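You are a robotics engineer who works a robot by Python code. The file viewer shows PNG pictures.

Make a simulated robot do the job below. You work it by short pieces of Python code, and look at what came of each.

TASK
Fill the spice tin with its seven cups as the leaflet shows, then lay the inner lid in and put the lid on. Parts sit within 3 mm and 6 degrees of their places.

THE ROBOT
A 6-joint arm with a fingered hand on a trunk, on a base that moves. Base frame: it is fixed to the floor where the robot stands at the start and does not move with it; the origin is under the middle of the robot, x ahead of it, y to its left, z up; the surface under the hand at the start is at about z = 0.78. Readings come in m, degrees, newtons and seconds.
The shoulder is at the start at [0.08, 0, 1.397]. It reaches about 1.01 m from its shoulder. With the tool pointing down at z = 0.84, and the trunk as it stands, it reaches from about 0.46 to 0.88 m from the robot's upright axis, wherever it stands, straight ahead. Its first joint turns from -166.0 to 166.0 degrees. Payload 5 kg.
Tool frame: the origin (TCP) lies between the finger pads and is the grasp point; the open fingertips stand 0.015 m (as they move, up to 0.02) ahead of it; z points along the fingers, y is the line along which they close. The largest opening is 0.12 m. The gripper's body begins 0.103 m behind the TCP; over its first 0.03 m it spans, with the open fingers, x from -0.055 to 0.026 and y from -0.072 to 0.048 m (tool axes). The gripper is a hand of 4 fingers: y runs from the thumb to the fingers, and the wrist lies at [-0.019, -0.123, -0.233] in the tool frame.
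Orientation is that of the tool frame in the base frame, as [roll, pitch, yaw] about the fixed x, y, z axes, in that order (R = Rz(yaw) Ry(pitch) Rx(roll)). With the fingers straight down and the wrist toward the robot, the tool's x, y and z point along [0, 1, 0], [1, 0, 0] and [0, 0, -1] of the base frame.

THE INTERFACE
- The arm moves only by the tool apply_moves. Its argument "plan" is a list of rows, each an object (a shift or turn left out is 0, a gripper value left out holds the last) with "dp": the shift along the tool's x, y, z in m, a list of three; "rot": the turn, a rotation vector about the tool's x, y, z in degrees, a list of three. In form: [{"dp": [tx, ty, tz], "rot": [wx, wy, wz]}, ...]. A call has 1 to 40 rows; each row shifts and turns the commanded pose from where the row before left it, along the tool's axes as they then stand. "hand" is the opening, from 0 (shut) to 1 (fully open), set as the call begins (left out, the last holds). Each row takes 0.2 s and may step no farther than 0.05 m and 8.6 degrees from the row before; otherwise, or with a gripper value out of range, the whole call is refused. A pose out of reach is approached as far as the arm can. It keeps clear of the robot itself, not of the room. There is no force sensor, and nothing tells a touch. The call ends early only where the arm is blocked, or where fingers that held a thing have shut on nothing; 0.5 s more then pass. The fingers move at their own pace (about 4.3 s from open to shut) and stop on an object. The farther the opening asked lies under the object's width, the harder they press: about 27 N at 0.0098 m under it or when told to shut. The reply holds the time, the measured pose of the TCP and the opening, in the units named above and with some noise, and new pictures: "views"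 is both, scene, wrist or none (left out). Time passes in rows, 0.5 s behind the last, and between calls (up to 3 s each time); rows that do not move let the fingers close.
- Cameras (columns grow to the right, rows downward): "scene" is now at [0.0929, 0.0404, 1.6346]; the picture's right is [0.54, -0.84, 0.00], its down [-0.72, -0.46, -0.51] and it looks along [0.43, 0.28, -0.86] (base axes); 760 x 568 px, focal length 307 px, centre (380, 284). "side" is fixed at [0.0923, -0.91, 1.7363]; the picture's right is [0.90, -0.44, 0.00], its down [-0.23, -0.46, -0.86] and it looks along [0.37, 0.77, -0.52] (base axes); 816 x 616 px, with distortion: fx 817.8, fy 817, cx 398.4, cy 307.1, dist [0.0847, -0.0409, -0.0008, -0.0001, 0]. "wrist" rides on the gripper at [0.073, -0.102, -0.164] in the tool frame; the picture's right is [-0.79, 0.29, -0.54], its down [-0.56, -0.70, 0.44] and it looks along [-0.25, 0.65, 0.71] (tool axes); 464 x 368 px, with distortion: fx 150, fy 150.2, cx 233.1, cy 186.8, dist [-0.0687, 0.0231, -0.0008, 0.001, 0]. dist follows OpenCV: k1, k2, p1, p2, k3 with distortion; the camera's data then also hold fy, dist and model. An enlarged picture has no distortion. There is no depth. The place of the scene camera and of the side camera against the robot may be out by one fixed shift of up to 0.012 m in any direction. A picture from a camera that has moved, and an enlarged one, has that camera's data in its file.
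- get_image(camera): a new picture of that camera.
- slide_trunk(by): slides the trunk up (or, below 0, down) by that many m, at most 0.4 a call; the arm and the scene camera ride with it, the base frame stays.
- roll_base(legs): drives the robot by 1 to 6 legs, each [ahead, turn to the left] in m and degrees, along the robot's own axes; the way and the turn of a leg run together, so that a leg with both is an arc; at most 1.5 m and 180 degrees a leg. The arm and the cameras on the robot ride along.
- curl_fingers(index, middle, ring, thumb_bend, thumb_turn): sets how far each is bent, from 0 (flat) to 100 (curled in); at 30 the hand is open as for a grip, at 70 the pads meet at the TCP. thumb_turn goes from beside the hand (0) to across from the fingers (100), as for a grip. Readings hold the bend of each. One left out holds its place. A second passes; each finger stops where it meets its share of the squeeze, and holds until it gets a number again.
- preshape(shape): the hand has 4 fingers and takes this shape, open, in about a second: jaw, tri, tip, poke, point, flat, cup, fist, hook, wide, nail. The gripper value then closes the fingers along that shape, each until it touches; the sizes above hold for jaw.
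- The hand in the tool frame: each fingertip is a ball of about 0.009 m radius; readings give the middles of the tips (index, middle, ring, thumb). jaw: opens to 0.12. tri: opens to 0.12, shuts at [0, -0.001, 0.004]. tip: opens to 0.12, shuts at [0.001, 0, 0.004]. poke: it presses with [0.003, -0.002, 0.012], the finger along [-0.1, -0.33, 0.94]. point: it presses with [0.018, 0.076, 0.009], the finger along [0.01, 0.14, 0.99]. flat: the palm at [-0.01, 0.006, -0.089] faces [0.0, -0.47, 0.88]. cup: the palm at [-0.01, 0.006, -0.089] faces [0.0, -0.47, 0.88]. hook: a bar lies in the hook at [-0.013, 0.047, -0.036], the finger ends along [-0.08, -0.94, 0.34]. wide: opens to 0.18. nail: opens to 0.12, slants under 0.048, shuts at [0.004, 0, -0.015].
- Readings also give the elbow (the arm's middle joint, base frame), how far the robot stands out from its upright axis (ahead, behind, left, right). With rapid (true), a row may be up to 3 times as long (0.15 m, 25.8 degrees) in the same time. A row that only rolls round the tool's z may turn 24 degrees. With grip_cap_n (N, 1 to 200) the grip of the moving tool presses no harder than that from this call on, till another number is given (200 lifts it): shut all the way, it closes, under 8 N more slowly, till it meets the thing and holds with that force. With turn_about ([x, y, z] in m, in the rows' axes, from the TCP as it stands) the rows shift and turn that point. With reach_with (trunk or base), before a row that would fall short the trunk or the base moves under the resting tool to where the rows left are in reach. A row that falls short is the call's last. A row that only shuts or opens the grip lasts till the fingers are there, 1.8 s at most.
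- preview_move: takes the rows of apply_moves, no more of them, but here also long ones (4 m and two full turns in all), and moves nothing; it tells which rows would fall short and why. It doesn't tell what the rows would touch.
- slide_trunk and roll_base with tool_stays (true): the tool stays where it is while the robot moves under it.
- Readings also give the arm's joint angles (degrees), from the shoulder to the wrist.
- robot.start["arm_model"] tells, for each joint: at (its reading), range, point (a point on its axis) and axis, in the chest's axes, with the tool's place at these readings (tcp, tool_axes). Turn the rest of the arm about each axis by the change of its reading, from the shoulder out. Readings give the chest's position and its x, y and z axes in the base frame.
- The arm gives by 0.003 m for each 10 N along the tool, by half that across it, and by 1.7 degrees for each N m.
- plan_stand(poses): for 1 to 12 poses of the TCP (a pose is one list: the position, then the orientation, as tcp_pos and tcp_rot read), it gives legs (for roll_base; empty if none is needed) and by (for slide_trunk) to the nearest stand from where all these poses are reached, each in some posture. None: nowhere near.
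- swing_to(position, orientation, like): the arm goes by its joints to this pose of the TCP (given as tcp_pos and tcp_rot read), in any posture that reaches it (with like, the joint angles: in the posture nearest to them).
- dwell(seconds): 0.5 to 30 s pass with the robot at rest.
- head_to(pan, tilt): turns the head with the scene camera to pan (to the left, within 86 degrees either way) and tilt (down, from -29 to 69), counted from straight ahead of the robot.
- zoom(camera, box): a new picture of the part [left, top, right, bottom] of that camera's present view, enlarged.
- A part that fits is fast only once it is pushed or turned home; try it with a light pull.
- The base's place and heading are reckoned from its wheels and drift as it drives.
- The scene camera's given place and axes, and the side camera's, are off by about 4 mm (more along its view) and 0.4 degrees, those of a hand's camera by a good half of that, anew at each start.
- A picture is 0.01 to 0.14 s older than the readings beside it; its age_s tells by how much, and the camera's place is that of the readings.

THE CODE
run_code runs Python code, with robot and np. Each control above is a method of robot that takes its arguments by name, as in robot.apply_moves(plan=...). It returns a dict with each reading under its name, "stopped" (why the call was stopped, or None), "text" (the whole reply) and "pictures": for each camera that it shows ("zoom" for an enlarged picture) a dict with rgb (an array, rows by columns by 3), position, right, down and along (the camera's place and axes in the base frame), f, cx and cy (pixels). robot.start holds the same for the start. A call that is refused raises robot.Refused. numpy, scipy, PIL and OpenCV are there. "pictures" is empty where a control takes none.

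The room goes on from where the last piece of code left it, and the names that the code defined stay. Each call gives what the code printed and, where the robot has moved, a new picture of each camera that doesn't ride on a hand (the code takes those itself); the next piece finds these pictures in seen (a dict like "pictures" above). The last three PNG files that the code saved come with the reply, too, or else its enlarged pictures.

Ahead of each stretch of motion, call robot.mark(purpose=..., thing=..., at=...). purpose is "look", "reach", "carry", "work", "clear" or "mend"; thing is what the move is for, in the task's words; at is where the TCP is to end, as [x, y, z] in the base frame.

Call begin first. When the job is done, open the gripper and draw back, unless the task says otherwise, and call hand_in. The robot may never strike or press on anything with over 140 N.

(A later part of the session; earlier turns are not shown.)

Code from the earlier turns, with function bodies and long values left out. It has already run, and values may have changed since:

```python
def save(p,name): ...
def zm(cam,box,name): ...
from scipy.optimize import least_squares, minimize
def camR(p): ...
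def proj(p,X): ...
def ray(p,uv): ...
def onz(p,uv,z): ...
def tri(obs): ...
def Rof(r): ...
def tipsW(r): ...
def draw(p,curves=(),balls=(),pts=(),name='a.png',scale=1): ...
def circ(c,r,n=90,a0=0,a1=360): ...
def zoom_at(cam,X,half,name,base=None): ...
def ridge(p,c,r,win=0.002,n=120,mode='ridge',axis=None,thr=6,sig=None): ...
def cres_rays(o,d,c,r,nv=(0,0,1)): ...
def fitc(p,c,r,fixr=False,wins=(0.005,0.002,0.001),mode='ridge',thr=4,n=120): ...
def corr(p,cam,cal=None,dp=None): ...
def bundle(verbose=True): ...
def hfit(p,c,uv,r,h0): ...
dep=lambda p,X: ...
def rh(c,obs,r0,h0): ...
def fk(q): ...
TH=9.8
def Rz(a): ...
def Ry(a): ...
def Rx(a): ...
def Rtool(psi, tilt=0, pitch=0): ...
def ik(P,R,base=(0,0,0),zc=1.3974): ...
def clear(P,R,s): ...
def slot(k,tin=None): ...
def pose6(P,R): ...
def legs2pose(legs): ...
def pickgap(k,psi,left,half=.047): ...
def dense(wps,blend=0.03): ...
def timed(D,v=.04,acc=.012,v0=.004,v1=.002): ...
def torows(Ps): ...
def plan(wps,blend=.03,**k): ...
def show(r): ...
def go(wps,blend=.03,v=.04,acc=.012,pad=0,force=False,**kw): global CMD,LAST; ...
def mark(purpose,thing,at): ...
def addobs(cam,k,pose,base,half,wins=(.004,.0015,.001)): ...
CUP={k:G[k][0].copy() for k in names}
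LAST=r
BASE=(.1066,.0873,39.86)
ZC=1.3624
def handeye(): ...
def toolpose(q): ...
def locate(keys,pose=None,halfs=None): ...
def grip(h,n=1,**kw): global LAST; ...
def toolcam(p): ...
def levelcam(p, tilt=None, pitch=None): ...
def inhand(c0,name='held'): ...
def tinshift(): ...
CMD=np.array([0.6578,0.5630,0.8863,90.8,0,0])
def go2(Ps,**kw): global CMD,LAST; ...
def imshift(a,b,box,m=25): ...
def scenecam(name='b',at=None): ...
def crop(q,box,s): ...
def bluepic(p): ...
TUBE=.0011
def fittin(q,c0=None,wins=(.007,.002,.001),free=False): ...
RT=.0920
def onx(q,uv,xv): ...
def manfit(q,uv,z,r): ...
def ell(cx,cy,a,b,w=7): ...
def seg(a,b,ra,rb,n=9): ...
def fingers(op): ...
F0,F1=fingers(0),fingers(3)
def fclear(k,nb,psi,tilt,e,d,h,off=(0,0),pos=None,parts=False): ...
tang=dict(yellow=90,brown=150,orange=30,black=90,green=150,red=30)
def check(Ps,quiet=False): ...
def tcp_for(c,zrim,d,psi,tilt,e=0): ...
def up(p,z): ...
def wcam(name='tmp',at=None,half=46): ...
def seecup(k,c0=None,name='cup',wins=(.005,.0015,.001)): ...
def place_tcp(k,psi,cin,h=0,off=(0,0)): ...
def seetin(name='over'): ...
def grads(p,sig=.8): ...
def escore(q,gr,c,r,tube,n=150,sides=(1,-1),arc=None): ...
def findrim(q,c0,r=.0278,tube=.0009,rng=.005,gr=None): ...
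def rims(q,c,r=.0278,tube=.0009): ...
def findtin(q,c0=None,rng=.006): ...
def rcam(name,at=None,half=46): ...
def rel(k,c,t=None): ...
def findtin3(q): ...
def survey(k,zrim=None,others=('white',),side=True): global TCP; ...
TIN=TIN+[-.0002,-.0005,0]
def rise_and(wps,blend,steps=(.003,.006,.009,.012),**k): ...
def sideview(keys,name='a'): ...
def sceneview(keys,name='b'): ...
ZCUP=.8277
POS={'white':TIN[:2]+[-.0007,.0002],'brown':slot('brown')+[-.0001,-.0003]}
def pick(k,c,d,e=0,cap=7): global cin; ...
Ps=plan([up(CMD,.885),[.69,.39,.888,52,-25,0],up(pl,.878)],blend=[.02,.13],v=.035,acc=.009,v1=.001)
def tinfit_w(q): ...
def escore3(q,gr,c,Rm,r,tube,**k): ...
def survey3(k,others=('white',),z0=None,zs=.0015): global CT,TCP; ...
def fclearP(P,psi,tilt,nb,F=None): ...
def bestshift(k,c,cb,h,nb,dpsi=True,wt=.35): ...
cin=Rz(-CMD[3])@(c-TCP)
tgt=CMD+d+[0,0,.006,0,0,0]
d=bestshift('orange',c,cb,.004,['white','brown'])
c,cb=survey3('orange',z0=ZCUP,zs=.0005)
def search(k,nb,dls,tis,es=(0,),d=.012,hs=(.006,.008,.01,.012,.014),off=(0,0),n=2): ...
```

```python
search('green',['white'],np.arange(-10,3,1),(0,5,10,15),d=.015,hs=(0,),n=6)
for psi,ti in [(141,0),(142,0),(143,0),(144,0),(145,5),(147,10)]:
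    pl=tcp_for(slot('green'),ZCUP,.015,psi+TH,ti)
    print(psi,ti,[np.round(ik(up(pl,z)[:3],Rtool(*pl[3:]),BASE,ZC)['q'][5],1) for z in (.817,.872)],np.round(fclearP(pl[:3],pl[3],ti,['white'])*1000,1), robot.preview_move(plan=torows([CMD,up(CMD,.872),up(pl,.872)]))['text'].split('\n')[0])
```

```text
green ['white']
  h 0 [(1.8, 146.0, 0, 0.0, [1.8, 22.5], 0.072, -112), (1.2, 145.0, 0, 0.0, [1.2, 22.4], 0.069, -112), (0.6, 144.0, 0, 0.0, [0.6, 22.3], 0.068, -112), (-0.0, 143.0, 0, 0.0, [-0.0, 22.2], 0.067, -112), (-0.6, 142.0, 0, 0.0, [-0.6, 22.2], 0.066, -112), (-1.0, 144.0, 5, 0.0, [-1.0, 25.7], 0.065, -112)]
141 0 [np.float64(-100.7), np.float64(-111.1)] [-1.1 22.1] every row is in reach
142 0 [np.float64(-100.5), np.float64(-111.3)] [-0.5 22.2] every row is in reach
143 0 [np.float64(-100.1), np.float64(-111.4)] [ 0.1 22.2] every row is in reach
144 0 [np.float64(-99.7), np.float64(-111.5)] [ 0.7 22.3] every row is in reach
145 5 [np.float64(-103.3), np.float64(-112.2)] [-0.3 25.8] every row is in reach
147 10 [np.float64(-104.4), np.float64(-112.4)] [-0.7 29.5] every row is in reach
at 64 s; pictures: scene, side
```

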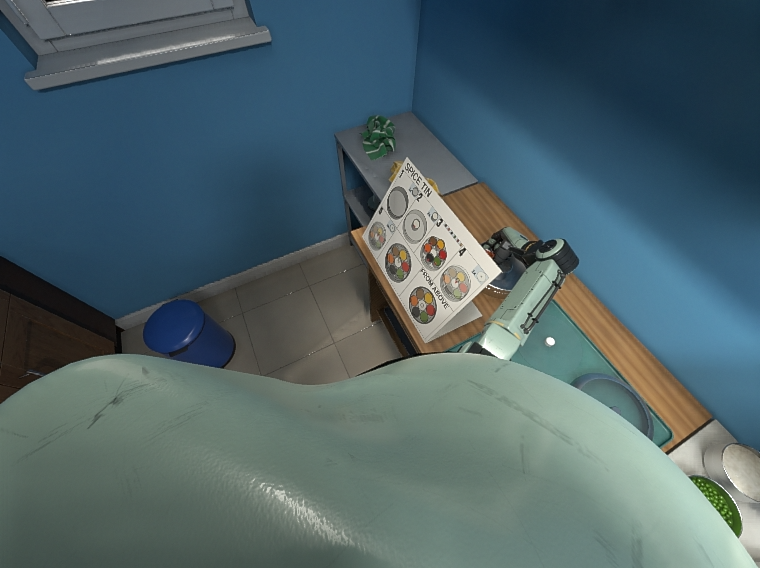

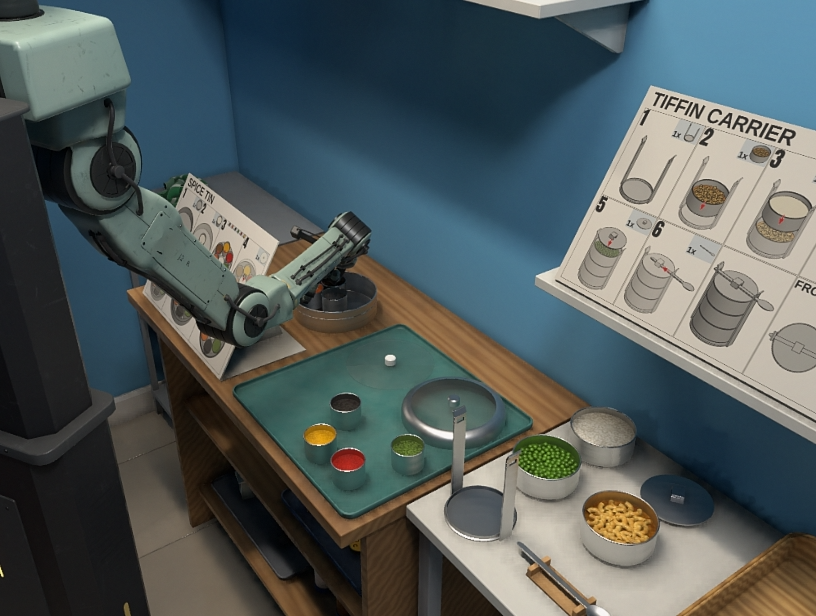

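```python
pk=tcp_for(CUP['green'],.8293,.016,50,-3); pl=tcp_for(slot('green'),ZCUP,.016,148+TH,-3); print(np.round(fclearP(pl[:3],pl[3],-3,['white'])*1000,1))
gw=lambda pl:[up(pk,.882),[.68,.30,.882,88,-3,0],[.685,.46,.875,135,-3,0],up(pl,.873)]
Ps2=timed(dense([pk]+gw(pl),[.02,.1,.1]),v=.035,acc=.009); ok=check(Ps2); print(ok)
assert ok
mark('reach','green cup',pk)
Ps=rise_and([up(CMD,.878),[.69,.40,.882,52,-18],up(pk,.86)],[.015,.12])
r=go2(Ps)
c=seecup('green')
sideview(['white','brown','orange']); sceneview(['white','brown','orange'])
```

```text
[ 4.1 19.6]
  rows 24 q2min 6 q4max 112 q6min -112 Dmax 0.741 net clearance forearm,hand [0.073  0.0131] [24  0]
False
Traceback (most recent call last):
  File "code52", line 5, in <module>
    assert ok
           ^^
AssertionError
at 64 s; pictures: none, as the robot has not moved
```

```python
for psi in (-10,0,10,20,30,40,60,70):
    p_=tcp_for(CUP['green'],.8293,.016,psi,0); print(psi,end=''); check([p_,up(p_,.85),up(p_,.882)])
for psi in (147,148,149,150): pl=tcp_for(slot('green'),ZCUP,.016,psi+TH,0); print(psi,np.round(fclearP(pl[:3],pl[3],0,['white'])*1000,1),end=''); check([up(pl,.873)])
```

```text
-10  rows 2 q2min -10 q4max 130 q6min -88 Dmax 0.432 net clearance forearm,hand [0.1627 0.0153] [0 0]
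0  rows 2 q2min -8 q4max 129 q6min -90 Dmax 0.438 net clearance forearm,hand [0.1534 0.0217] [0 0]
10  rows 2 q2min -6 q4max 127 q6min -93 Dmax 0.448 net clearance forearm,hand [0.1432 0.0277] [0 0]
20  rows 2 q2min -4 q4max 125 q6min -97 Dmax 0.460 net clearance forearm,hand [0.1322 0.029 ] [0 0]
30  rows 2 q2min -1 q4max 122 q6min -101 Dmax 0.475 net clearance forearm,hand [0.1207 0.0292] [0 0]
40  rows 2 q2min 2 q4max 118 q6min -106 Dmax 0.491 net clearance forearm,hand [0.109  0.0255] [0 0]
60  rows 2 q2min 8 q4max 111 q6min -115 Dmax 0.525 net clearance forearm,hand [0.0863 0.0112] [0 0]
70  rows 2 q2min 10 q4max 107 q6min -120 Dmax 0.542 net clearance forearm,hand [0.0763 0.0054] [0 0]
147 [ 2.5 21.6]  rows 0 q2min 52 q4max 39 q6min -112 Dmax 0.730 net clearance forearm,hand [0.0674 0.0694] [0 0]
148 [ 3.2 21.8]  rows 0 q2min 52 q4max 38 q6min -112 Dmax 0.731 net clearance forearm,hand [0.0676 0.069 ] [0 0]
149 [ 3.6 22. ]  rows 0 q2min 52 q4max 38 q6min -112 Dmax 0.732 net clearance forearm,hand [0.0678 0.0686] [0 0]
150 [ 2.9 22.1]  rows 0 q2min 53 q4max 37 q6min -112 Dmax 0.734 net clearance forearm,hand [0.0681 0.0682] [0 0]
at 64 s; pictures: none, as the robot has not moved
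```

```python
pk=tcp_for(CUP['green'],.8293,.016,33,0); pl=tcp_for(slot('green'),ZCUP,.016,148.5+TH,0)
gw=lambda p0,pl:[up(p0,.882),[.67,.29,.882,80,0,0],[.685,.46,.875,133,0,0],up(pl,.873)]
Ps2=timed(dense([pk]+gw(pk,pl),[.02,.1,.1]),v=.035,acc=.009); assert check(Ps2)
mark('reach','green cup',pk)
Ps=rise_and([up(CMD,.878),[.69,.40,.882,52,-20],up(pk,.86)],[.015,.12])
r=go2(Ps)
c=seecup('green')
sideview(['white','brown','orange']); sceneview(['white','brown','orange'])
```

```text
rows 25 q2min -0 q4max 120 q6min -112 Dmax 0.732 net clearance forearm,hand [0.0677 0.0279] [25  0]
  rows 23 q2min 2 q4max 118 q6min -100 Dmax 0.659 net clearance forearm,hand [0.0328 0.0327] [ 4 23]
t 69.5 stopped None tcp [0.5748, 0.0373, 0.861] err mm [0.7 0.7 1. ] rot err [-0.02  0.22 -0.3 ] w 0.0576
   tips [[0.0003, 0.0385, 0.0048], [-0.0114, -0.0033, -0.0548], [-0.0328, -0.0076, -0.066], [0.0, -0.039, 0.0041]] q [70.2, 1.9, 0.0, 118.2, 32.9, -99.8, -51.4] chest [0.1066, 0.0872, 1.3629]
green seen minus map [0.5424 0.9432 0.    ] 145 0.21
side: tin [0.2 0.1 0. ] 0.9
    white [-1.   0.6] 0.94
    brown (array([-0.2,  0.2]), 'rad,tan', array([0.2, 0.2])) 0.98
    orange (array([-0.8,  0.9]), 'rad,tan', array([1.2, 0.1])) 1.03
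scene: tin [1.9 2.8 0. ] 0.68
    white [-0.6 -0.1] 0.62
    brown (array([-0. , -0.8]), 'rad,tan', array([-0.8, -0.3])) 1.21
    orange (array([-0.7, -0.1]), 'rad,tan', array([0.4, 0.6])) 0.45
at 70 s; pictures: scene, side, cup.png, a.png, b.png
```

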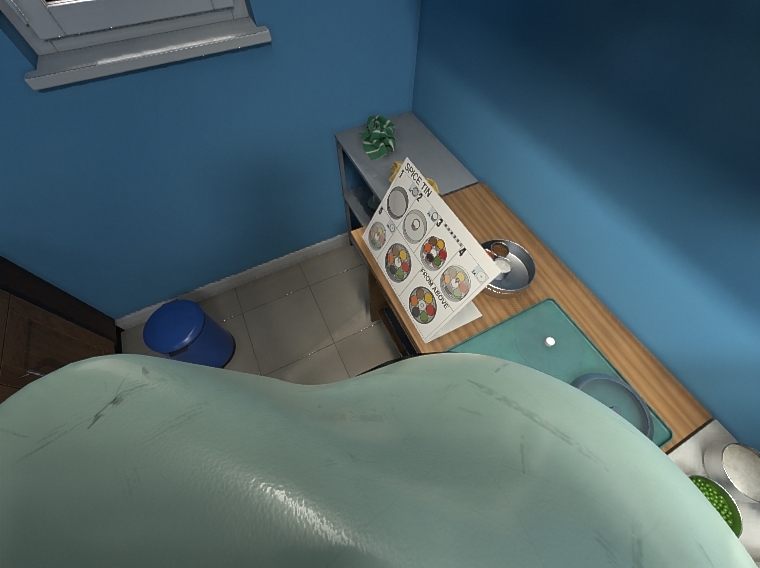

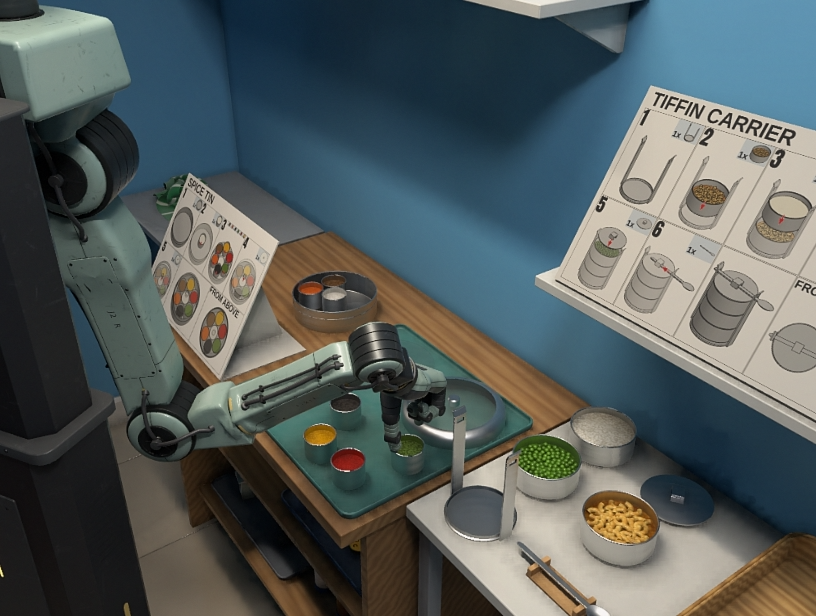

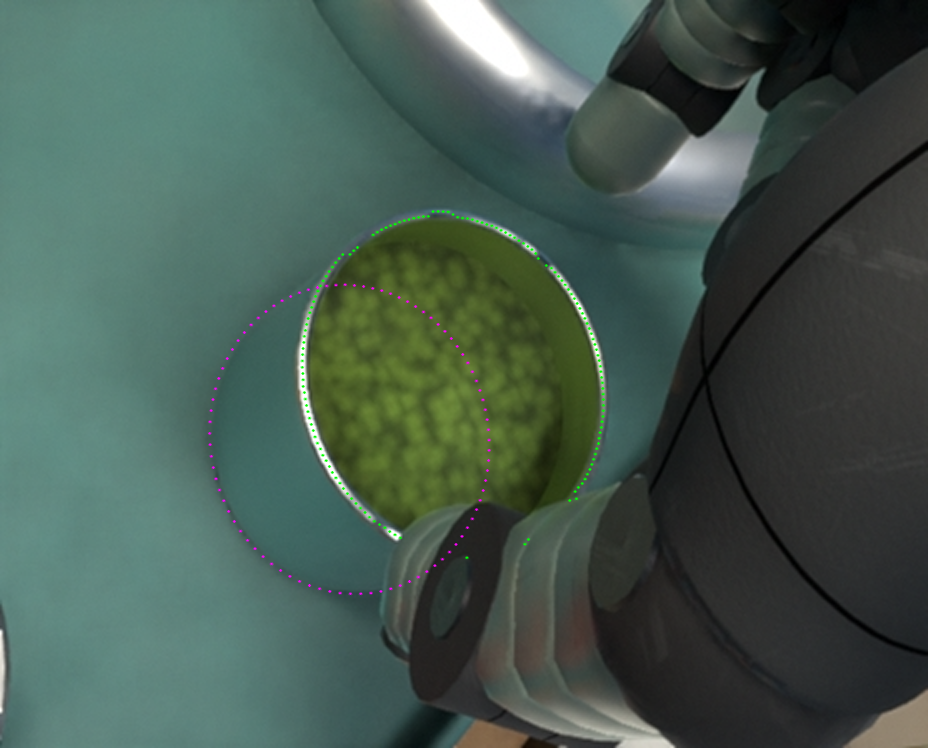

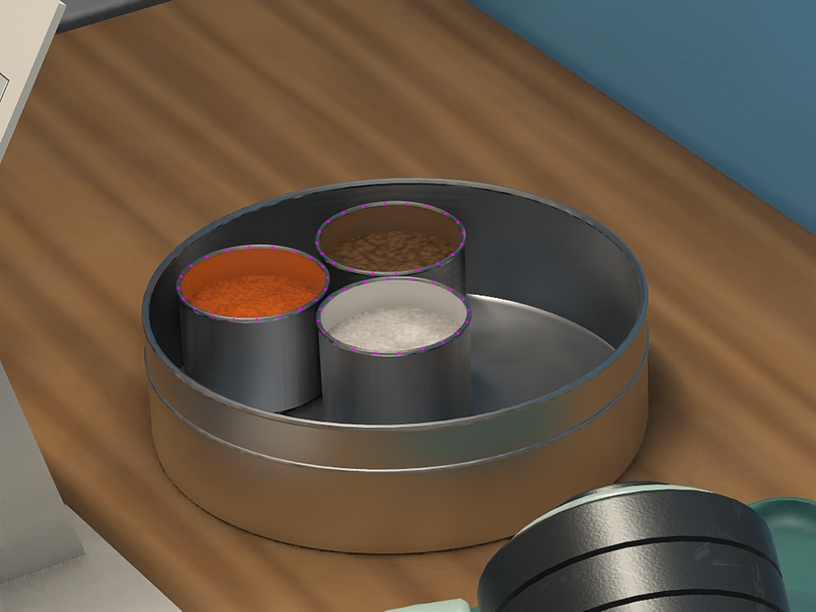

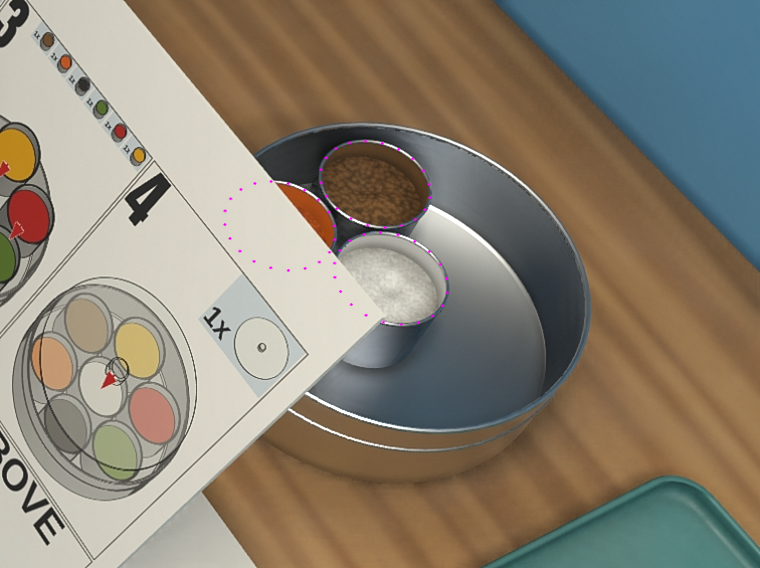

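```python
pick('green',CUP['green']+[.0005,.0007,0],.016,cap=8)
assert .048<LAST['grip_width']<.055
pl=place_tcp('green',148.5+TH,cin); pl[:3]+=[-.0007,.001,0]
mark('carry','green cup',pl)
r=go2(plan(gw(CMD,pl),blend=[.02,.1,.1],v=.035,acc=.009,v1=.001))
c,cb=survey3('green',others=('white','orange'))
```

```text
rows 6 q2min -0 q4max 118 q6min -100 Dmax 0.479 net clearance forearm,hand [0.1166 0.028 ] [6 3]
t 71.0 stopped None tcp [0.5752, 0.0385, 0.8174] err mm [ 0.4  1.1 -0.5] rot err [ 0.01  0.36 -0.3 ] w 0.0696
   tips [[0.0008, 0.0433, 0.0049], [-0.0114, -0.0033, -0.0548], [-0.0328, -0.0076, -0.066], [-0.0001, -0.0445, 0.0041]] q [70.0, -0.1, 0.0, 113.1, 32.3, -93.7, -55.2] chest [0.1066, 0.0873, 1.3629]
cup from tips middle (along, across, up) [ 0.3022  0.0074 16.0105] 0.5810338358855742
t 72.5 stopped None tcp [0.5752, 0.0385, 0.8175] err mm [ 0.4  1.1 -0.4] rot err [-0.08  0.31 -0.3 ] w 0.0506
   tips [[-0.0002, 0.0342, 0.0044], [-0.0106, -0.0051, -0.0612], [-0.0328, -0.0072, -0.0709], [0.0007, -0.037, 0.0039]] q [70.0, -0.2, 0.0, 113.1, 32.3, -93.7, -55.2] chest [0.1065, 0.0872, 1.3629]
   bend [52.0, 96.0, 98.0, 53.0, 100.0]
in hand [-0.3936  0.2365 11.4105] 0.4961905037732927 from tips [-0.3936  0.0365 16.0105]
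  rows 25 q2min -0 q4max 120 q6min -112 Dmax 0.731 net clearance forearm,hand [0.0666 0.0281] [25  0]
t 78.0 stopped None tcp [0.6369, 0.5131, 0.8731] err mm [-0.8  1.2  0.1] rot err [-0.22  0.52 -0.1 ] w 0.0508
   tips [[-0.0002, 0.0342, 0.0044], [-0.0106, -0.0025, -0.0688], [-0.0324, -0.0044, -0.0776], [-0.0006, -0.0371, 0.0037]] q [9.6, 52.6, 0.0, 37.1, 30.7, -111.9, -121.8] chest [0.1065, 0.0874, 1.3629]
tin seen [-1.9 -1.1  0.5] 205 0.22 tcp-CMD [ 0.4 -1.4 -1.3]
   white [4.4 5.2] 0.28
   orange (array([-1.4, -0.3]), 'rad,tan', array([0.7, 1.2])) 0.12
side tin [ 0.2 -0.1  0. ]
scene tin [2.4 2.5 0. ] 0.36
wrist only (array([0.4, 0.2]), 'rad,tan', array([-0.3,  0.3])) 0.8831
held rim (array([0.2, 0.2]), 'rad,tan', array([-0.3,  0.1])) z 0.8832 tilt [0.5 0.6] bottom (array([-0.2,  0.6]), 'rad,tan', array([-0.5, -0.4])) in hand [-0.6 -0.6 11.5]
at 78 s; pictures: scene, side, held1.png, a.png, b.png
```

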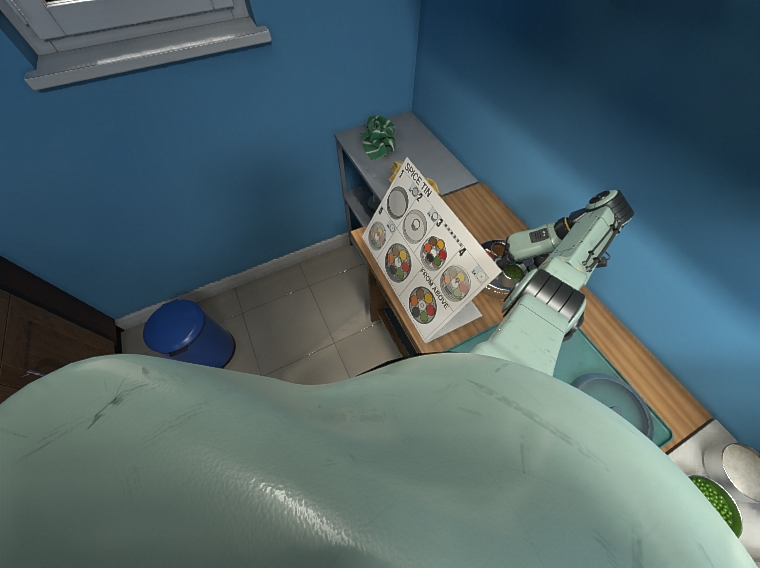

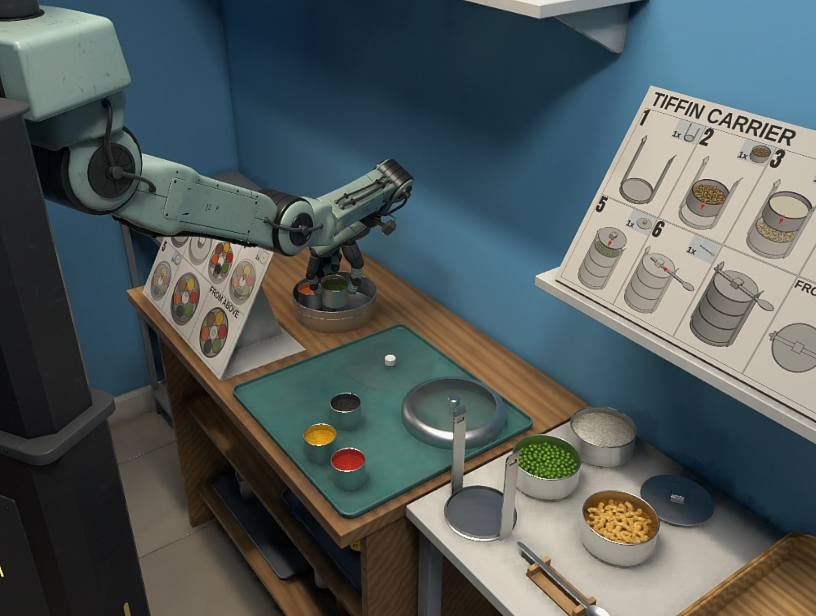

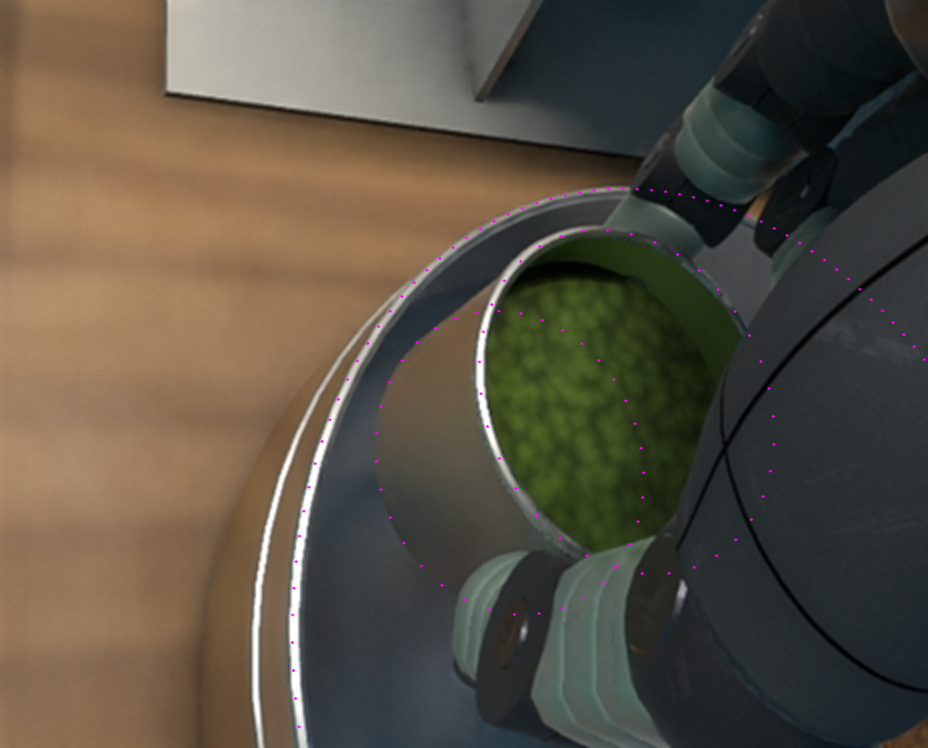

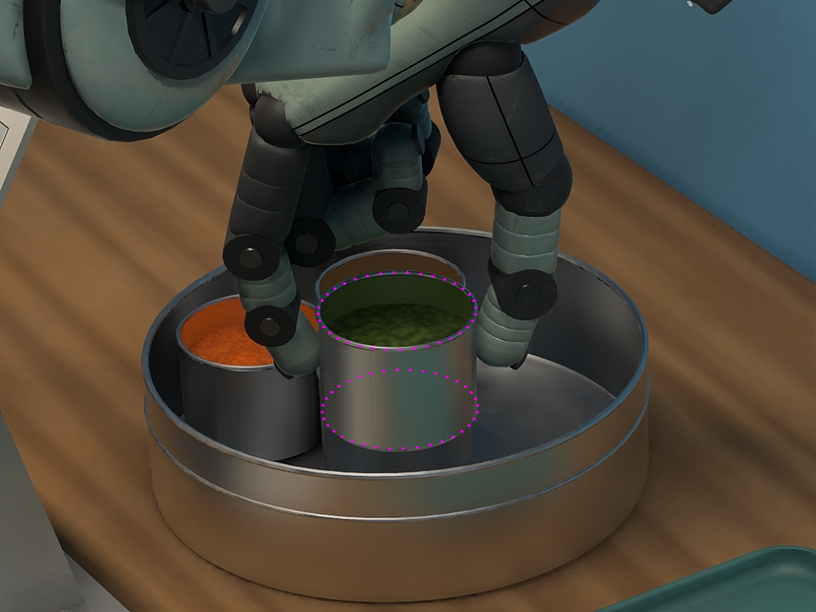

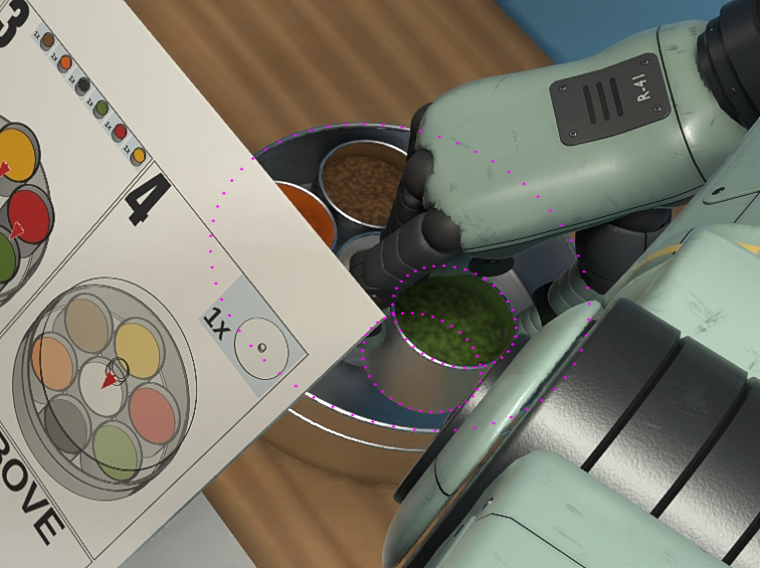

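```python
cin=Rz(-CMD[3])@(c-TCP)
tgt=CMD+np.r_[slot('green')-(c+cb)[:2]/2,ZCUP+.0005-c[2],0,0,0]
r=go2(plan([tgt],v=.012,acc=.004,v0=.002,v1=.001))
c,cb=survey3('green',others=())
if np.linalg.norm((c+cb)[:2]/2-slot('green'))<.0012 and c[2]<ZCUP+.002:
    mark('clear','green cup',up(CMD,.87)); r=grip(.058/.12); ts,o=sideview(['white','brown','orange','green'])
```

```text
unreachable [  0.6377   0.5115   0.8201 158.3      0.       0.    ]
Traceback (most recent call last):
  File "code56", line 4, in <module>
    r=go2(plan([tgt],v=.012,acc=.004,v0=.002,v1=.001))
  File "code28", line 14, in go2
    if not check(Ps): raise RuntimeError('check failed')
                      ^^^^^^^^^^^^^^^^^^^^^^^^^^^^^^^^^^
RuntimeError: check failed
at 78 s; pictures: none, as the robot has not moved
```

```python
def trunk(by):
    global ZC,LAST
    r=robot.slide_trunk(by=by); CMD[2]+=by; ZC+=by; LAST=r; show(r); assert not r['stopped']; return r
trunk(-.04)
c,cb=survey3('green',others=())
assert np.linalg.norm((c+cb)[:2]/2-slot('green'))<.002
tgt=CMD+np.r_[slot('green')-(c+cb)[:2]/2,ZCUP+.0004-c[2],0,0,0]
r=go2(plan([tgt],v=.006,acc=.003,v0=.002,v1=.001))
c,cb=survey3('green',others=())
if np.linalg.norm((c+cb)[:2]/2-slot('green'))<.0013 and c[2]<ZCUP+.002:
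    mark('clear','green cup',up(CMD,.87)); r=grip(.058/.12); ts,o=sideview(['white','brown','orange','green'])
```

```text
t 79.1 stopped None tcp [0.6391, 0.5131, 0.8329] err mm [ 1.4  1.2 -0.1] rot err [-0.32  0.56 -0.3 ] w 0.0501
   tips [[-0.0002, 0.0342, 0.0044], [-0.0106, -0.0025, -0.0688], [-0.0324, -0.0044, -0.0776], [-0.0004, -0.0366, 0.0041]] q [9.6, 52.8, 0.0, 36.6, 30.7, -111.7, -121.9] chest [0.1059, 0.088, 1.3219]
tin seen [-1.4 -1.  -0.4] 206 0.21 tcp-CMD [ 0.8 -1.5 -1.2]
side tin [ 0.2 -0.2  0. ]
scene tin [2.5 2.5 0. ] 0.36
wrist only (array([ 0.5, -0.5]), 'rad,tan', array([0.3, 0.7])) 0.8433
held rim (array([ 0.1, -0.1]), 'rad,tan', array([0.1, 0.1])) z 0.8429 tilt [0.4 0.7] bottom (array([-0.4,  0.1]), 'rad,tan', array([ 0. , -0.4])) in hand [-0.3 -0.1 11.2]
  rows 4 q2min 52 q4max 38 q6min -112 Dmax 0.737 net clearance forearm,hand [0.051  0.0617] [4 4]
t 80.3 stopped None tcp [0.6376, 0.5131, 0.8178] err mm [-0.2  1.2 -0.4] rot err [-0.26  0.43 -0.2 ] w 0.0501
   tips [[-0.0002, 0.0342, 0.0044], [-0.0106, -0.0025, -0.0688], [-0.0324, -0.0044, -0.0776], [-0.0004, -0.0366, 0.0041]] q [9.6, 53.9, 0.0, 32.0, 30.1, -108.6, -123.8] chest [0.1062, 0.0881, 1.3219]
tin seen [ 0.1 -0.5  0.4] 173 0.21 tcp-CMD [ 1.5 -0.9 -1.2]
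side tin [ 0.2 -0.2  0. ]
scene tin [2.6 2.5 0. ] 0.38
wrist only (array([1.1, 0.3]), 'rad,tan', array([-0.7,  0.9])) 0.8285
held rim (array([0.9, 0.7]), 'rad,tan', array([-0.9,  0.6])) z 0.828 tilt [0.5 0.4] bottom (array([0.5, 1. ]), 'rad,tan', array([-1.1,  0.2])) in hand [-0.1 -0.3 11.1]
t 81.6 stopped None tcp [0.6374, 0.513, 0.8175] err mm [-0.4  1.1 -0.7] rot err [-0.26  0.43 -0.2 ] w 0.0586
   tips [[-0.0002, 0.0378, 0.0053], [-0.0109, -0.005, -0.0625], [-0.0326, -0.0083, -0.0708], [-0.0005, -0.0399, 0.004]] q [9.6, 53.8, 0.0, 32.1, 30.1, -108.6, -123.8] chest [0.1061, 0.0881, 1.3219]
   bend [50.0, 96.0, 98.0, 51.0, 100.0]
side: tin [ 0.2 -0.   0. ] 0.76
    white [-0.8  0.9] 0.39
    brown (array([-0.4, -0.6]), 'rad,tan', array([-0.7,  0.2])) 0.32
    orange (array([-0.6,  1.1]), 'rad,tan', array([ 1.2, -0.3])) 0.51
    green (array([0.3, 1.3]), 'rad,tan', array([-1.4, -0.1])) 0.66
at 82 s; pictures: scene, side, held1.png, b.png, a.png
```

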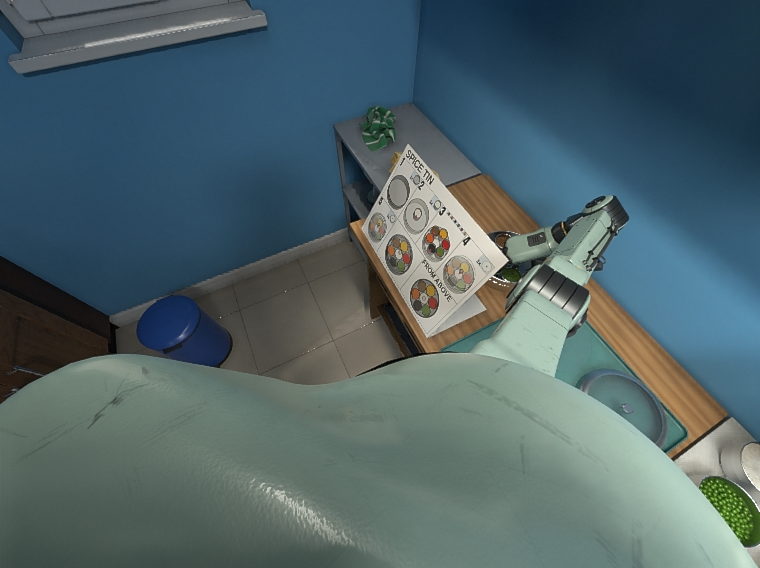

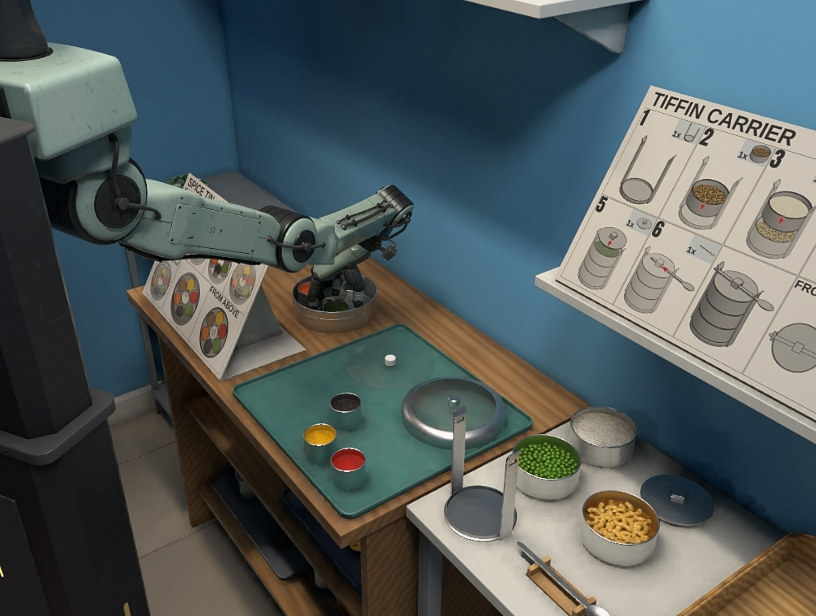

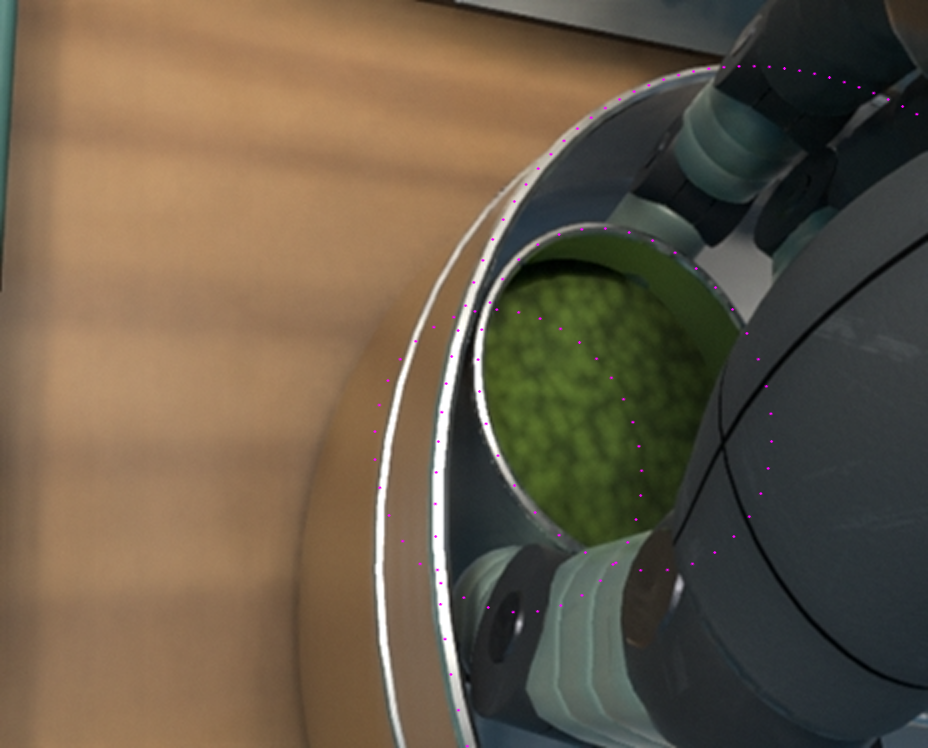

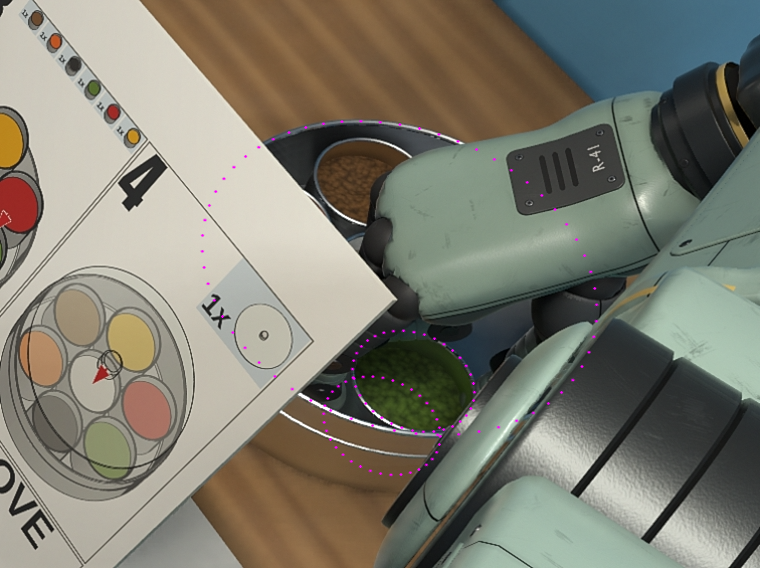

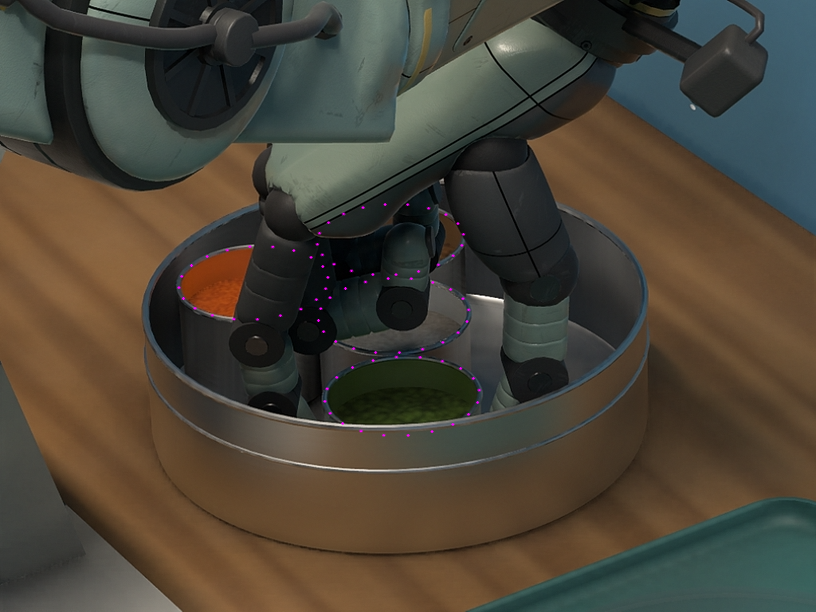

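```python
POS['green']=slot('green')+[.0005,.0008]
search('red',['white','green'],np.arange(8,18,.5),(0,),d=.0145,hs=(.008,.01,.012),n=1); search('red',['white','green'],np.arange(8,18,.5),(6,),d=.0145,hs=(.008,.01,.012),n=1)
pk=tcp_for(CUP['red'],.8293,.0145,25,6); pl=tcp_for(slot('red'),ZCUP+.009,.0145,42.5+TH,6)
rw=lambda p0,pl:[up(p0,.882),[.675,.33,.882,50,6,0],up(pl,.875)]
Ps2=timed(dense([pk]+rw(pk,pl)+[pl],[.02,.12,.001]),v=.035,acc=.009); assert check(Ps2)
trunk(.04)
mark('reach','red cup',pk)
r=go2(plan([up(CMD,.868),[.68,.44,.874,128,0],[.64,.27,.875,72,3],up(pk,.86)],blend=[.006,.1,.1]))
c=seecup('red')
sideview(['white','brown','orange','green']); sceneview(['white','brown','orange','green'])
```

```text
red ['white', 'green']
  h 0.008 [(0.1, 40.0, 0, 0.0, [0.2, 27.5, 0.1], 0.05, -83)]
  h 0.01 [(0.3, 40.5, 0, 0.0, [0.3, 27.2, 0.6], 0.05, -83)]
  h 0.012 [(0.6, 41.0, 0, 0.0, [0.6, 27.0, 1.0], 0.05, -83)]
red ['white', 'green']
  h 0.008 [(0.4, 41.5, 6, 0.0, [0.6, 26.7, 0.4], 0.032, -82)]
  h 0.01 [(0.6, 42.0, 6, 0.0, [0.6, 26.5, 1.0], 0.033, -82)]
  h 0.012 [(0.9, 42.0, 6, 0.0, [0.9, 26.5, 1.3], 0.032, -82)]
  rows 23 q2min -17 q4max 143 q6min -104 Dmax 0.595 net clearance forearm,hand [0.0315 0.0197] [20 17]
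t 82.7 stopped None tcp [0.6376, 0.5111, 0.8571] err mm [-0.2 -0.8 -1.1] rot err [-0.32  0.56 -0.1 ] w 0.0584
   tips [[-0.0002, 0.0378, 0.0053], [-0.011, -0.0037, -0.0558], [-0.0327, -0.009, -0.066], [-0.0001, -0.039, 0.004]] q [9.6, 53.5, 0.0, 32.5, 30.1, -108.8, -123.7] chest [0.1059, 0.0888, 1.3624]
  rows 22 q2min -17 q4max 136 q6min -111 Dmax 0.737 net clearance forearm,hand [0.066  0.0669] [0 0]
t 87.5 stopped None tcp [0.4706, 0.0494, 0.8625] err mm [0.4 1.  2.5] rot err [-0.13  0.27  0.17] w 0.0584
   tips [[-0.0002, 0.0378, 0.0053], [-0.011, -0.0037, -0.0558], [-0.0327, -0.009, -0.066], [-0.0001, -0.039, 0.004]] q [75.5, -16.8, 0.0, 136.5, 28.8, -94.5, -54.0] chest [0.1055, 0.0886, 1.3624]
red seen minus map [1.1904 0.403  0.    ] 152 0.22
side: tin [0.2 0.  0. ] 0.88
    white [-1.   0.7] 0.97
    brown (array([-0.1,  0.3]), 'rad,tan', array([0.3, 0.2])) 0.97
    orange (array([-0.9,  0.8]), 'rad,tan', array([1.2, 0.1])) 1.05
    green (array([0.2, 1. ]), 'rad,tan', array([-1. , -0.1])) 0.67
scene: tin [1.8 2.8 0. ] 0.68
    white [-0.5 -0.1] 0.62
    brown (array([-0. , -0.8]), 'rad,tan', array([-0.8, -0.3])) 1.23
    orange (array([-0.6, -0.1]), 'rad,tan', array([0.3, 0.6])) 0.45
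    green (array([0.7, 0.3]), 'rad,tan', array([-0.5,  0.5])) 1.07
at 87 s; pictures: scene, side, cup.png, a.png, b.png
```

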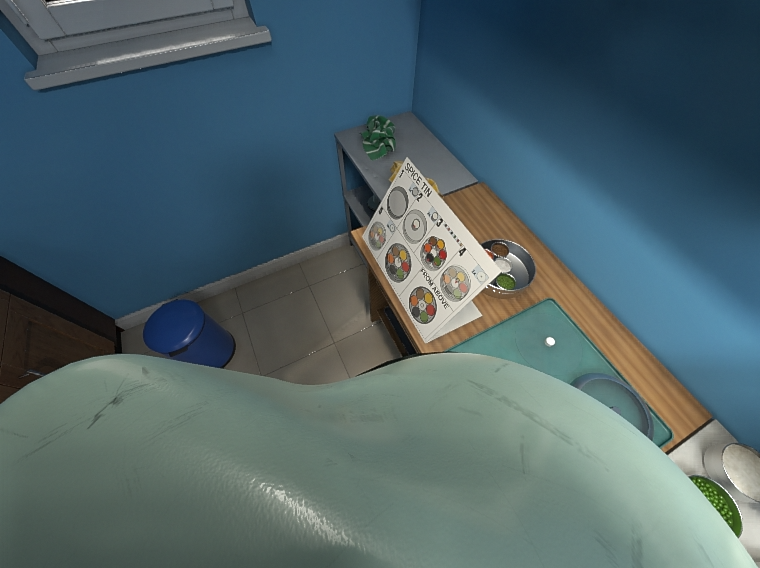

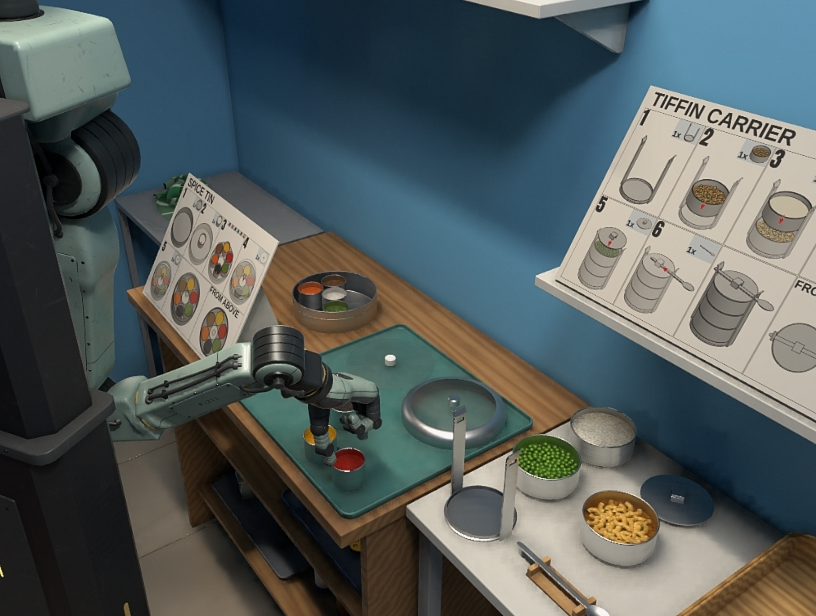

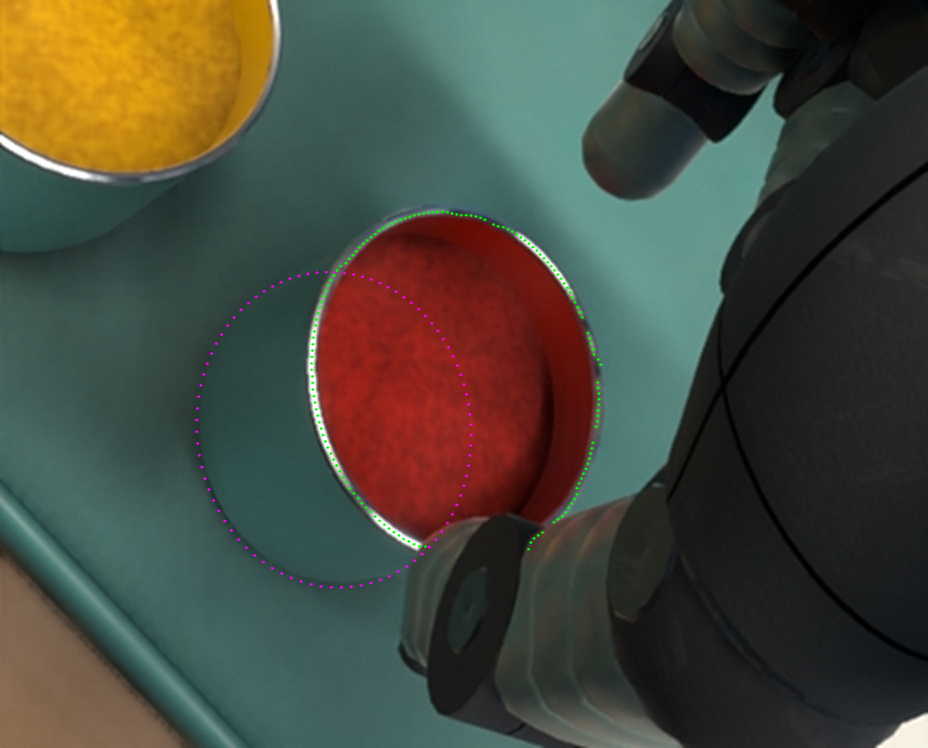

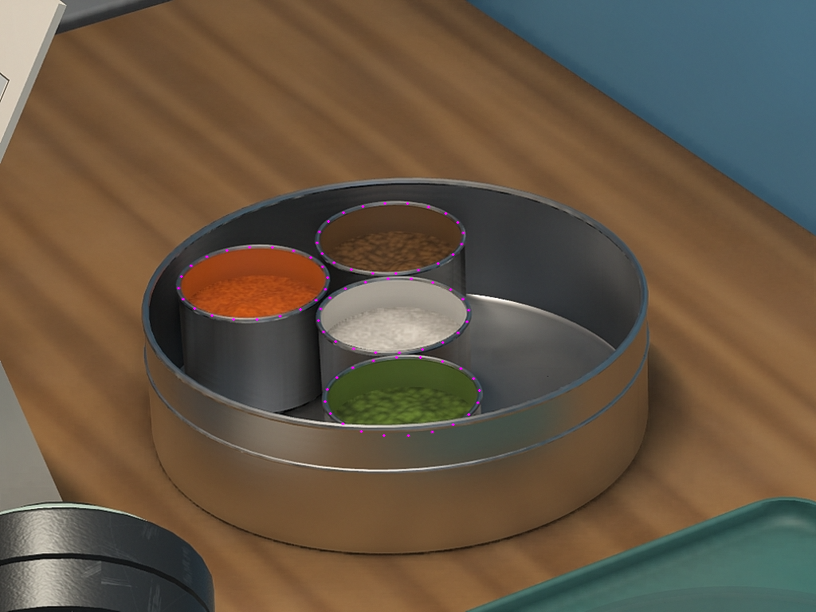

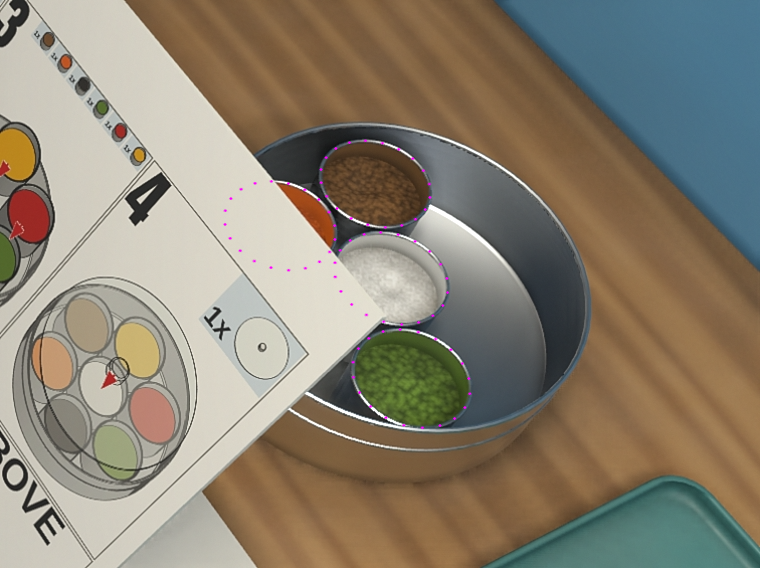

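```python
pick('red',CUP['red']+[.001,.0005,0],.0145,cap=7)
assert .048<LAST['grip_width']<.055
pl=place_tcp('red',42+TH,cin,.009); pl[:3]+=[-.0003,.0013,0]
mark('carry','red cup',pl)
r=go2(plan([up(CMD,.882),[.715,.37,.882,52,6,0],up(pl,.875)],blend=[.02,.12],v=.035,acc=.009,v1=.001))
c,cb=survey3('red',others=('white','green','orange','brown'))
for h in (.006,.008,.010): bestshift('red',c,cb,h,['white','green'])
```

```text
rows 6 q2min -19 q4max 136 q6min -94 Dmax 0.388 net clearance forearm,hand [0.2318 0.1007] [6 6]
t 88.9 stopped None tcp [0.4707, 0.0503, 0.8215] err mm [-0.8  1.3  2.1] rot err [-0.17  0.36  0.26] w 0.0679
   tips [[-0.0003, 0.0426, 0.0052], [-0.011, -0.0037, -0.0558], [-0.0327, -0.009, -0.066], [-0.0006, -0.0435, 0.0044]] q [75.5, -18.8, 0.0, 130.9, 28.6, -87.8, -57.7] chest [0.1055, 0.0886, 1.3624]
cup from tips middle (along, across, up) [ 0.1642  0.8629 14.5105] 0.637701145554644
t 90.4 stopped None tcp [0.4707, 0.0503, 0.8218] err mm [-0.8  1.3  2.4] rot err [-0.17  0.36  0.26] w 0.0511
   tips [[0.0, 0.0339, 0.0057], [-0.011, -0.0037, -0.0616], [-0.0331, -0.0074, -0.0712], [-0.0001, -0.036, 0.0038]] q [75.5, -18.8, 0.0, 130.9, 28.7, -87.8, -57.7] chest [0.1054, 0.0886, 1.3624]
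   bend [53.0, 96.0, 98.0, 53.0, 100.0]
in hand [-2.2105  0.9613  9.9148] 0.5423205886968588 from tips [-2.2105  1.2432 14.5105]
  rows 22 q2min -19 q4max 138 q6min -96 Dmax 0.594 net clearance forearm,hand [0.0336 0.0311] [22 18]
t 95.2 stopped None tcp [0.6987, 0.5251, 0.8736] err mm [-0.3  2.  -1.4] rot err [-0.11  0.34 -0.13] w 0.0504
   tips [[0.0, 0.0339, 0.0057], [-0.0103, -0.0033, -0.0689], [-0.0332, -0.0063, -0.0783], [-0.0001, -0.036, 0.0038]] q [7.1, 25.4, 0.0, 87.5, 6.8, -76.5, -20.2] chest [0.1056, 0.0888, 1.3624]
tin seen [-0.1  0.7 -0.5] 186 0.15 tcp-CMD [-0.  -2.3 -2.6]
   white [-1.2 -0. ] 0.84
   green (array([0.1, 0.4]), 'rad,tan', array([-0.4, -0. ])) 1.27
   orange (array([-1.2,  0.1]), 'rad,tan', array([0.9, 0.8])) 1.26
   brown (array([-0.6, -0.5]), 'rad,tan', array([-0.7,  0.4])) 1.15
side tin [ 0.2 -0.2  0. ]
scene tin [2.3 2.4 0. ] 0.45
wrist only (array([ 0.5, -0.1]), 'rad,tan', array([0.4, 0.3])) 0.8823
held rim (array([1.8, 0.1]), 'rad,tan', array([1.1, 1.4])) z 0.8794 tilt [-0.9  1.6] bottom (array([ 0.6, -0.6]), 'rad,tan', array([0.8, 0.1])) in hand [-0.1 -0.   7. ]
h 0.006 shift [-0.6  0.8 -0.7] clear [ 1.3 28.2  1.3] cup (array([0.4, 0.5]), 'rad,tan', array([-0.1,  0.6]))
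h 0.008 shift [-0.6  0.9 -0.5] clear [ 1.6 28.   1.6] cup (array([0.4, 0.6]), 'rad,tan', array([-0.2,  0.7]))
h 0.01 shift [-0.6  0.9 -0.5] clear [ 1.9 28.   1.9] cup (array([0.4, 0.6]), 'rad,tan', array([-0.2,  0.7]))
at 95 s; pictures: scene, side, held1.png, a.png, b.png
```

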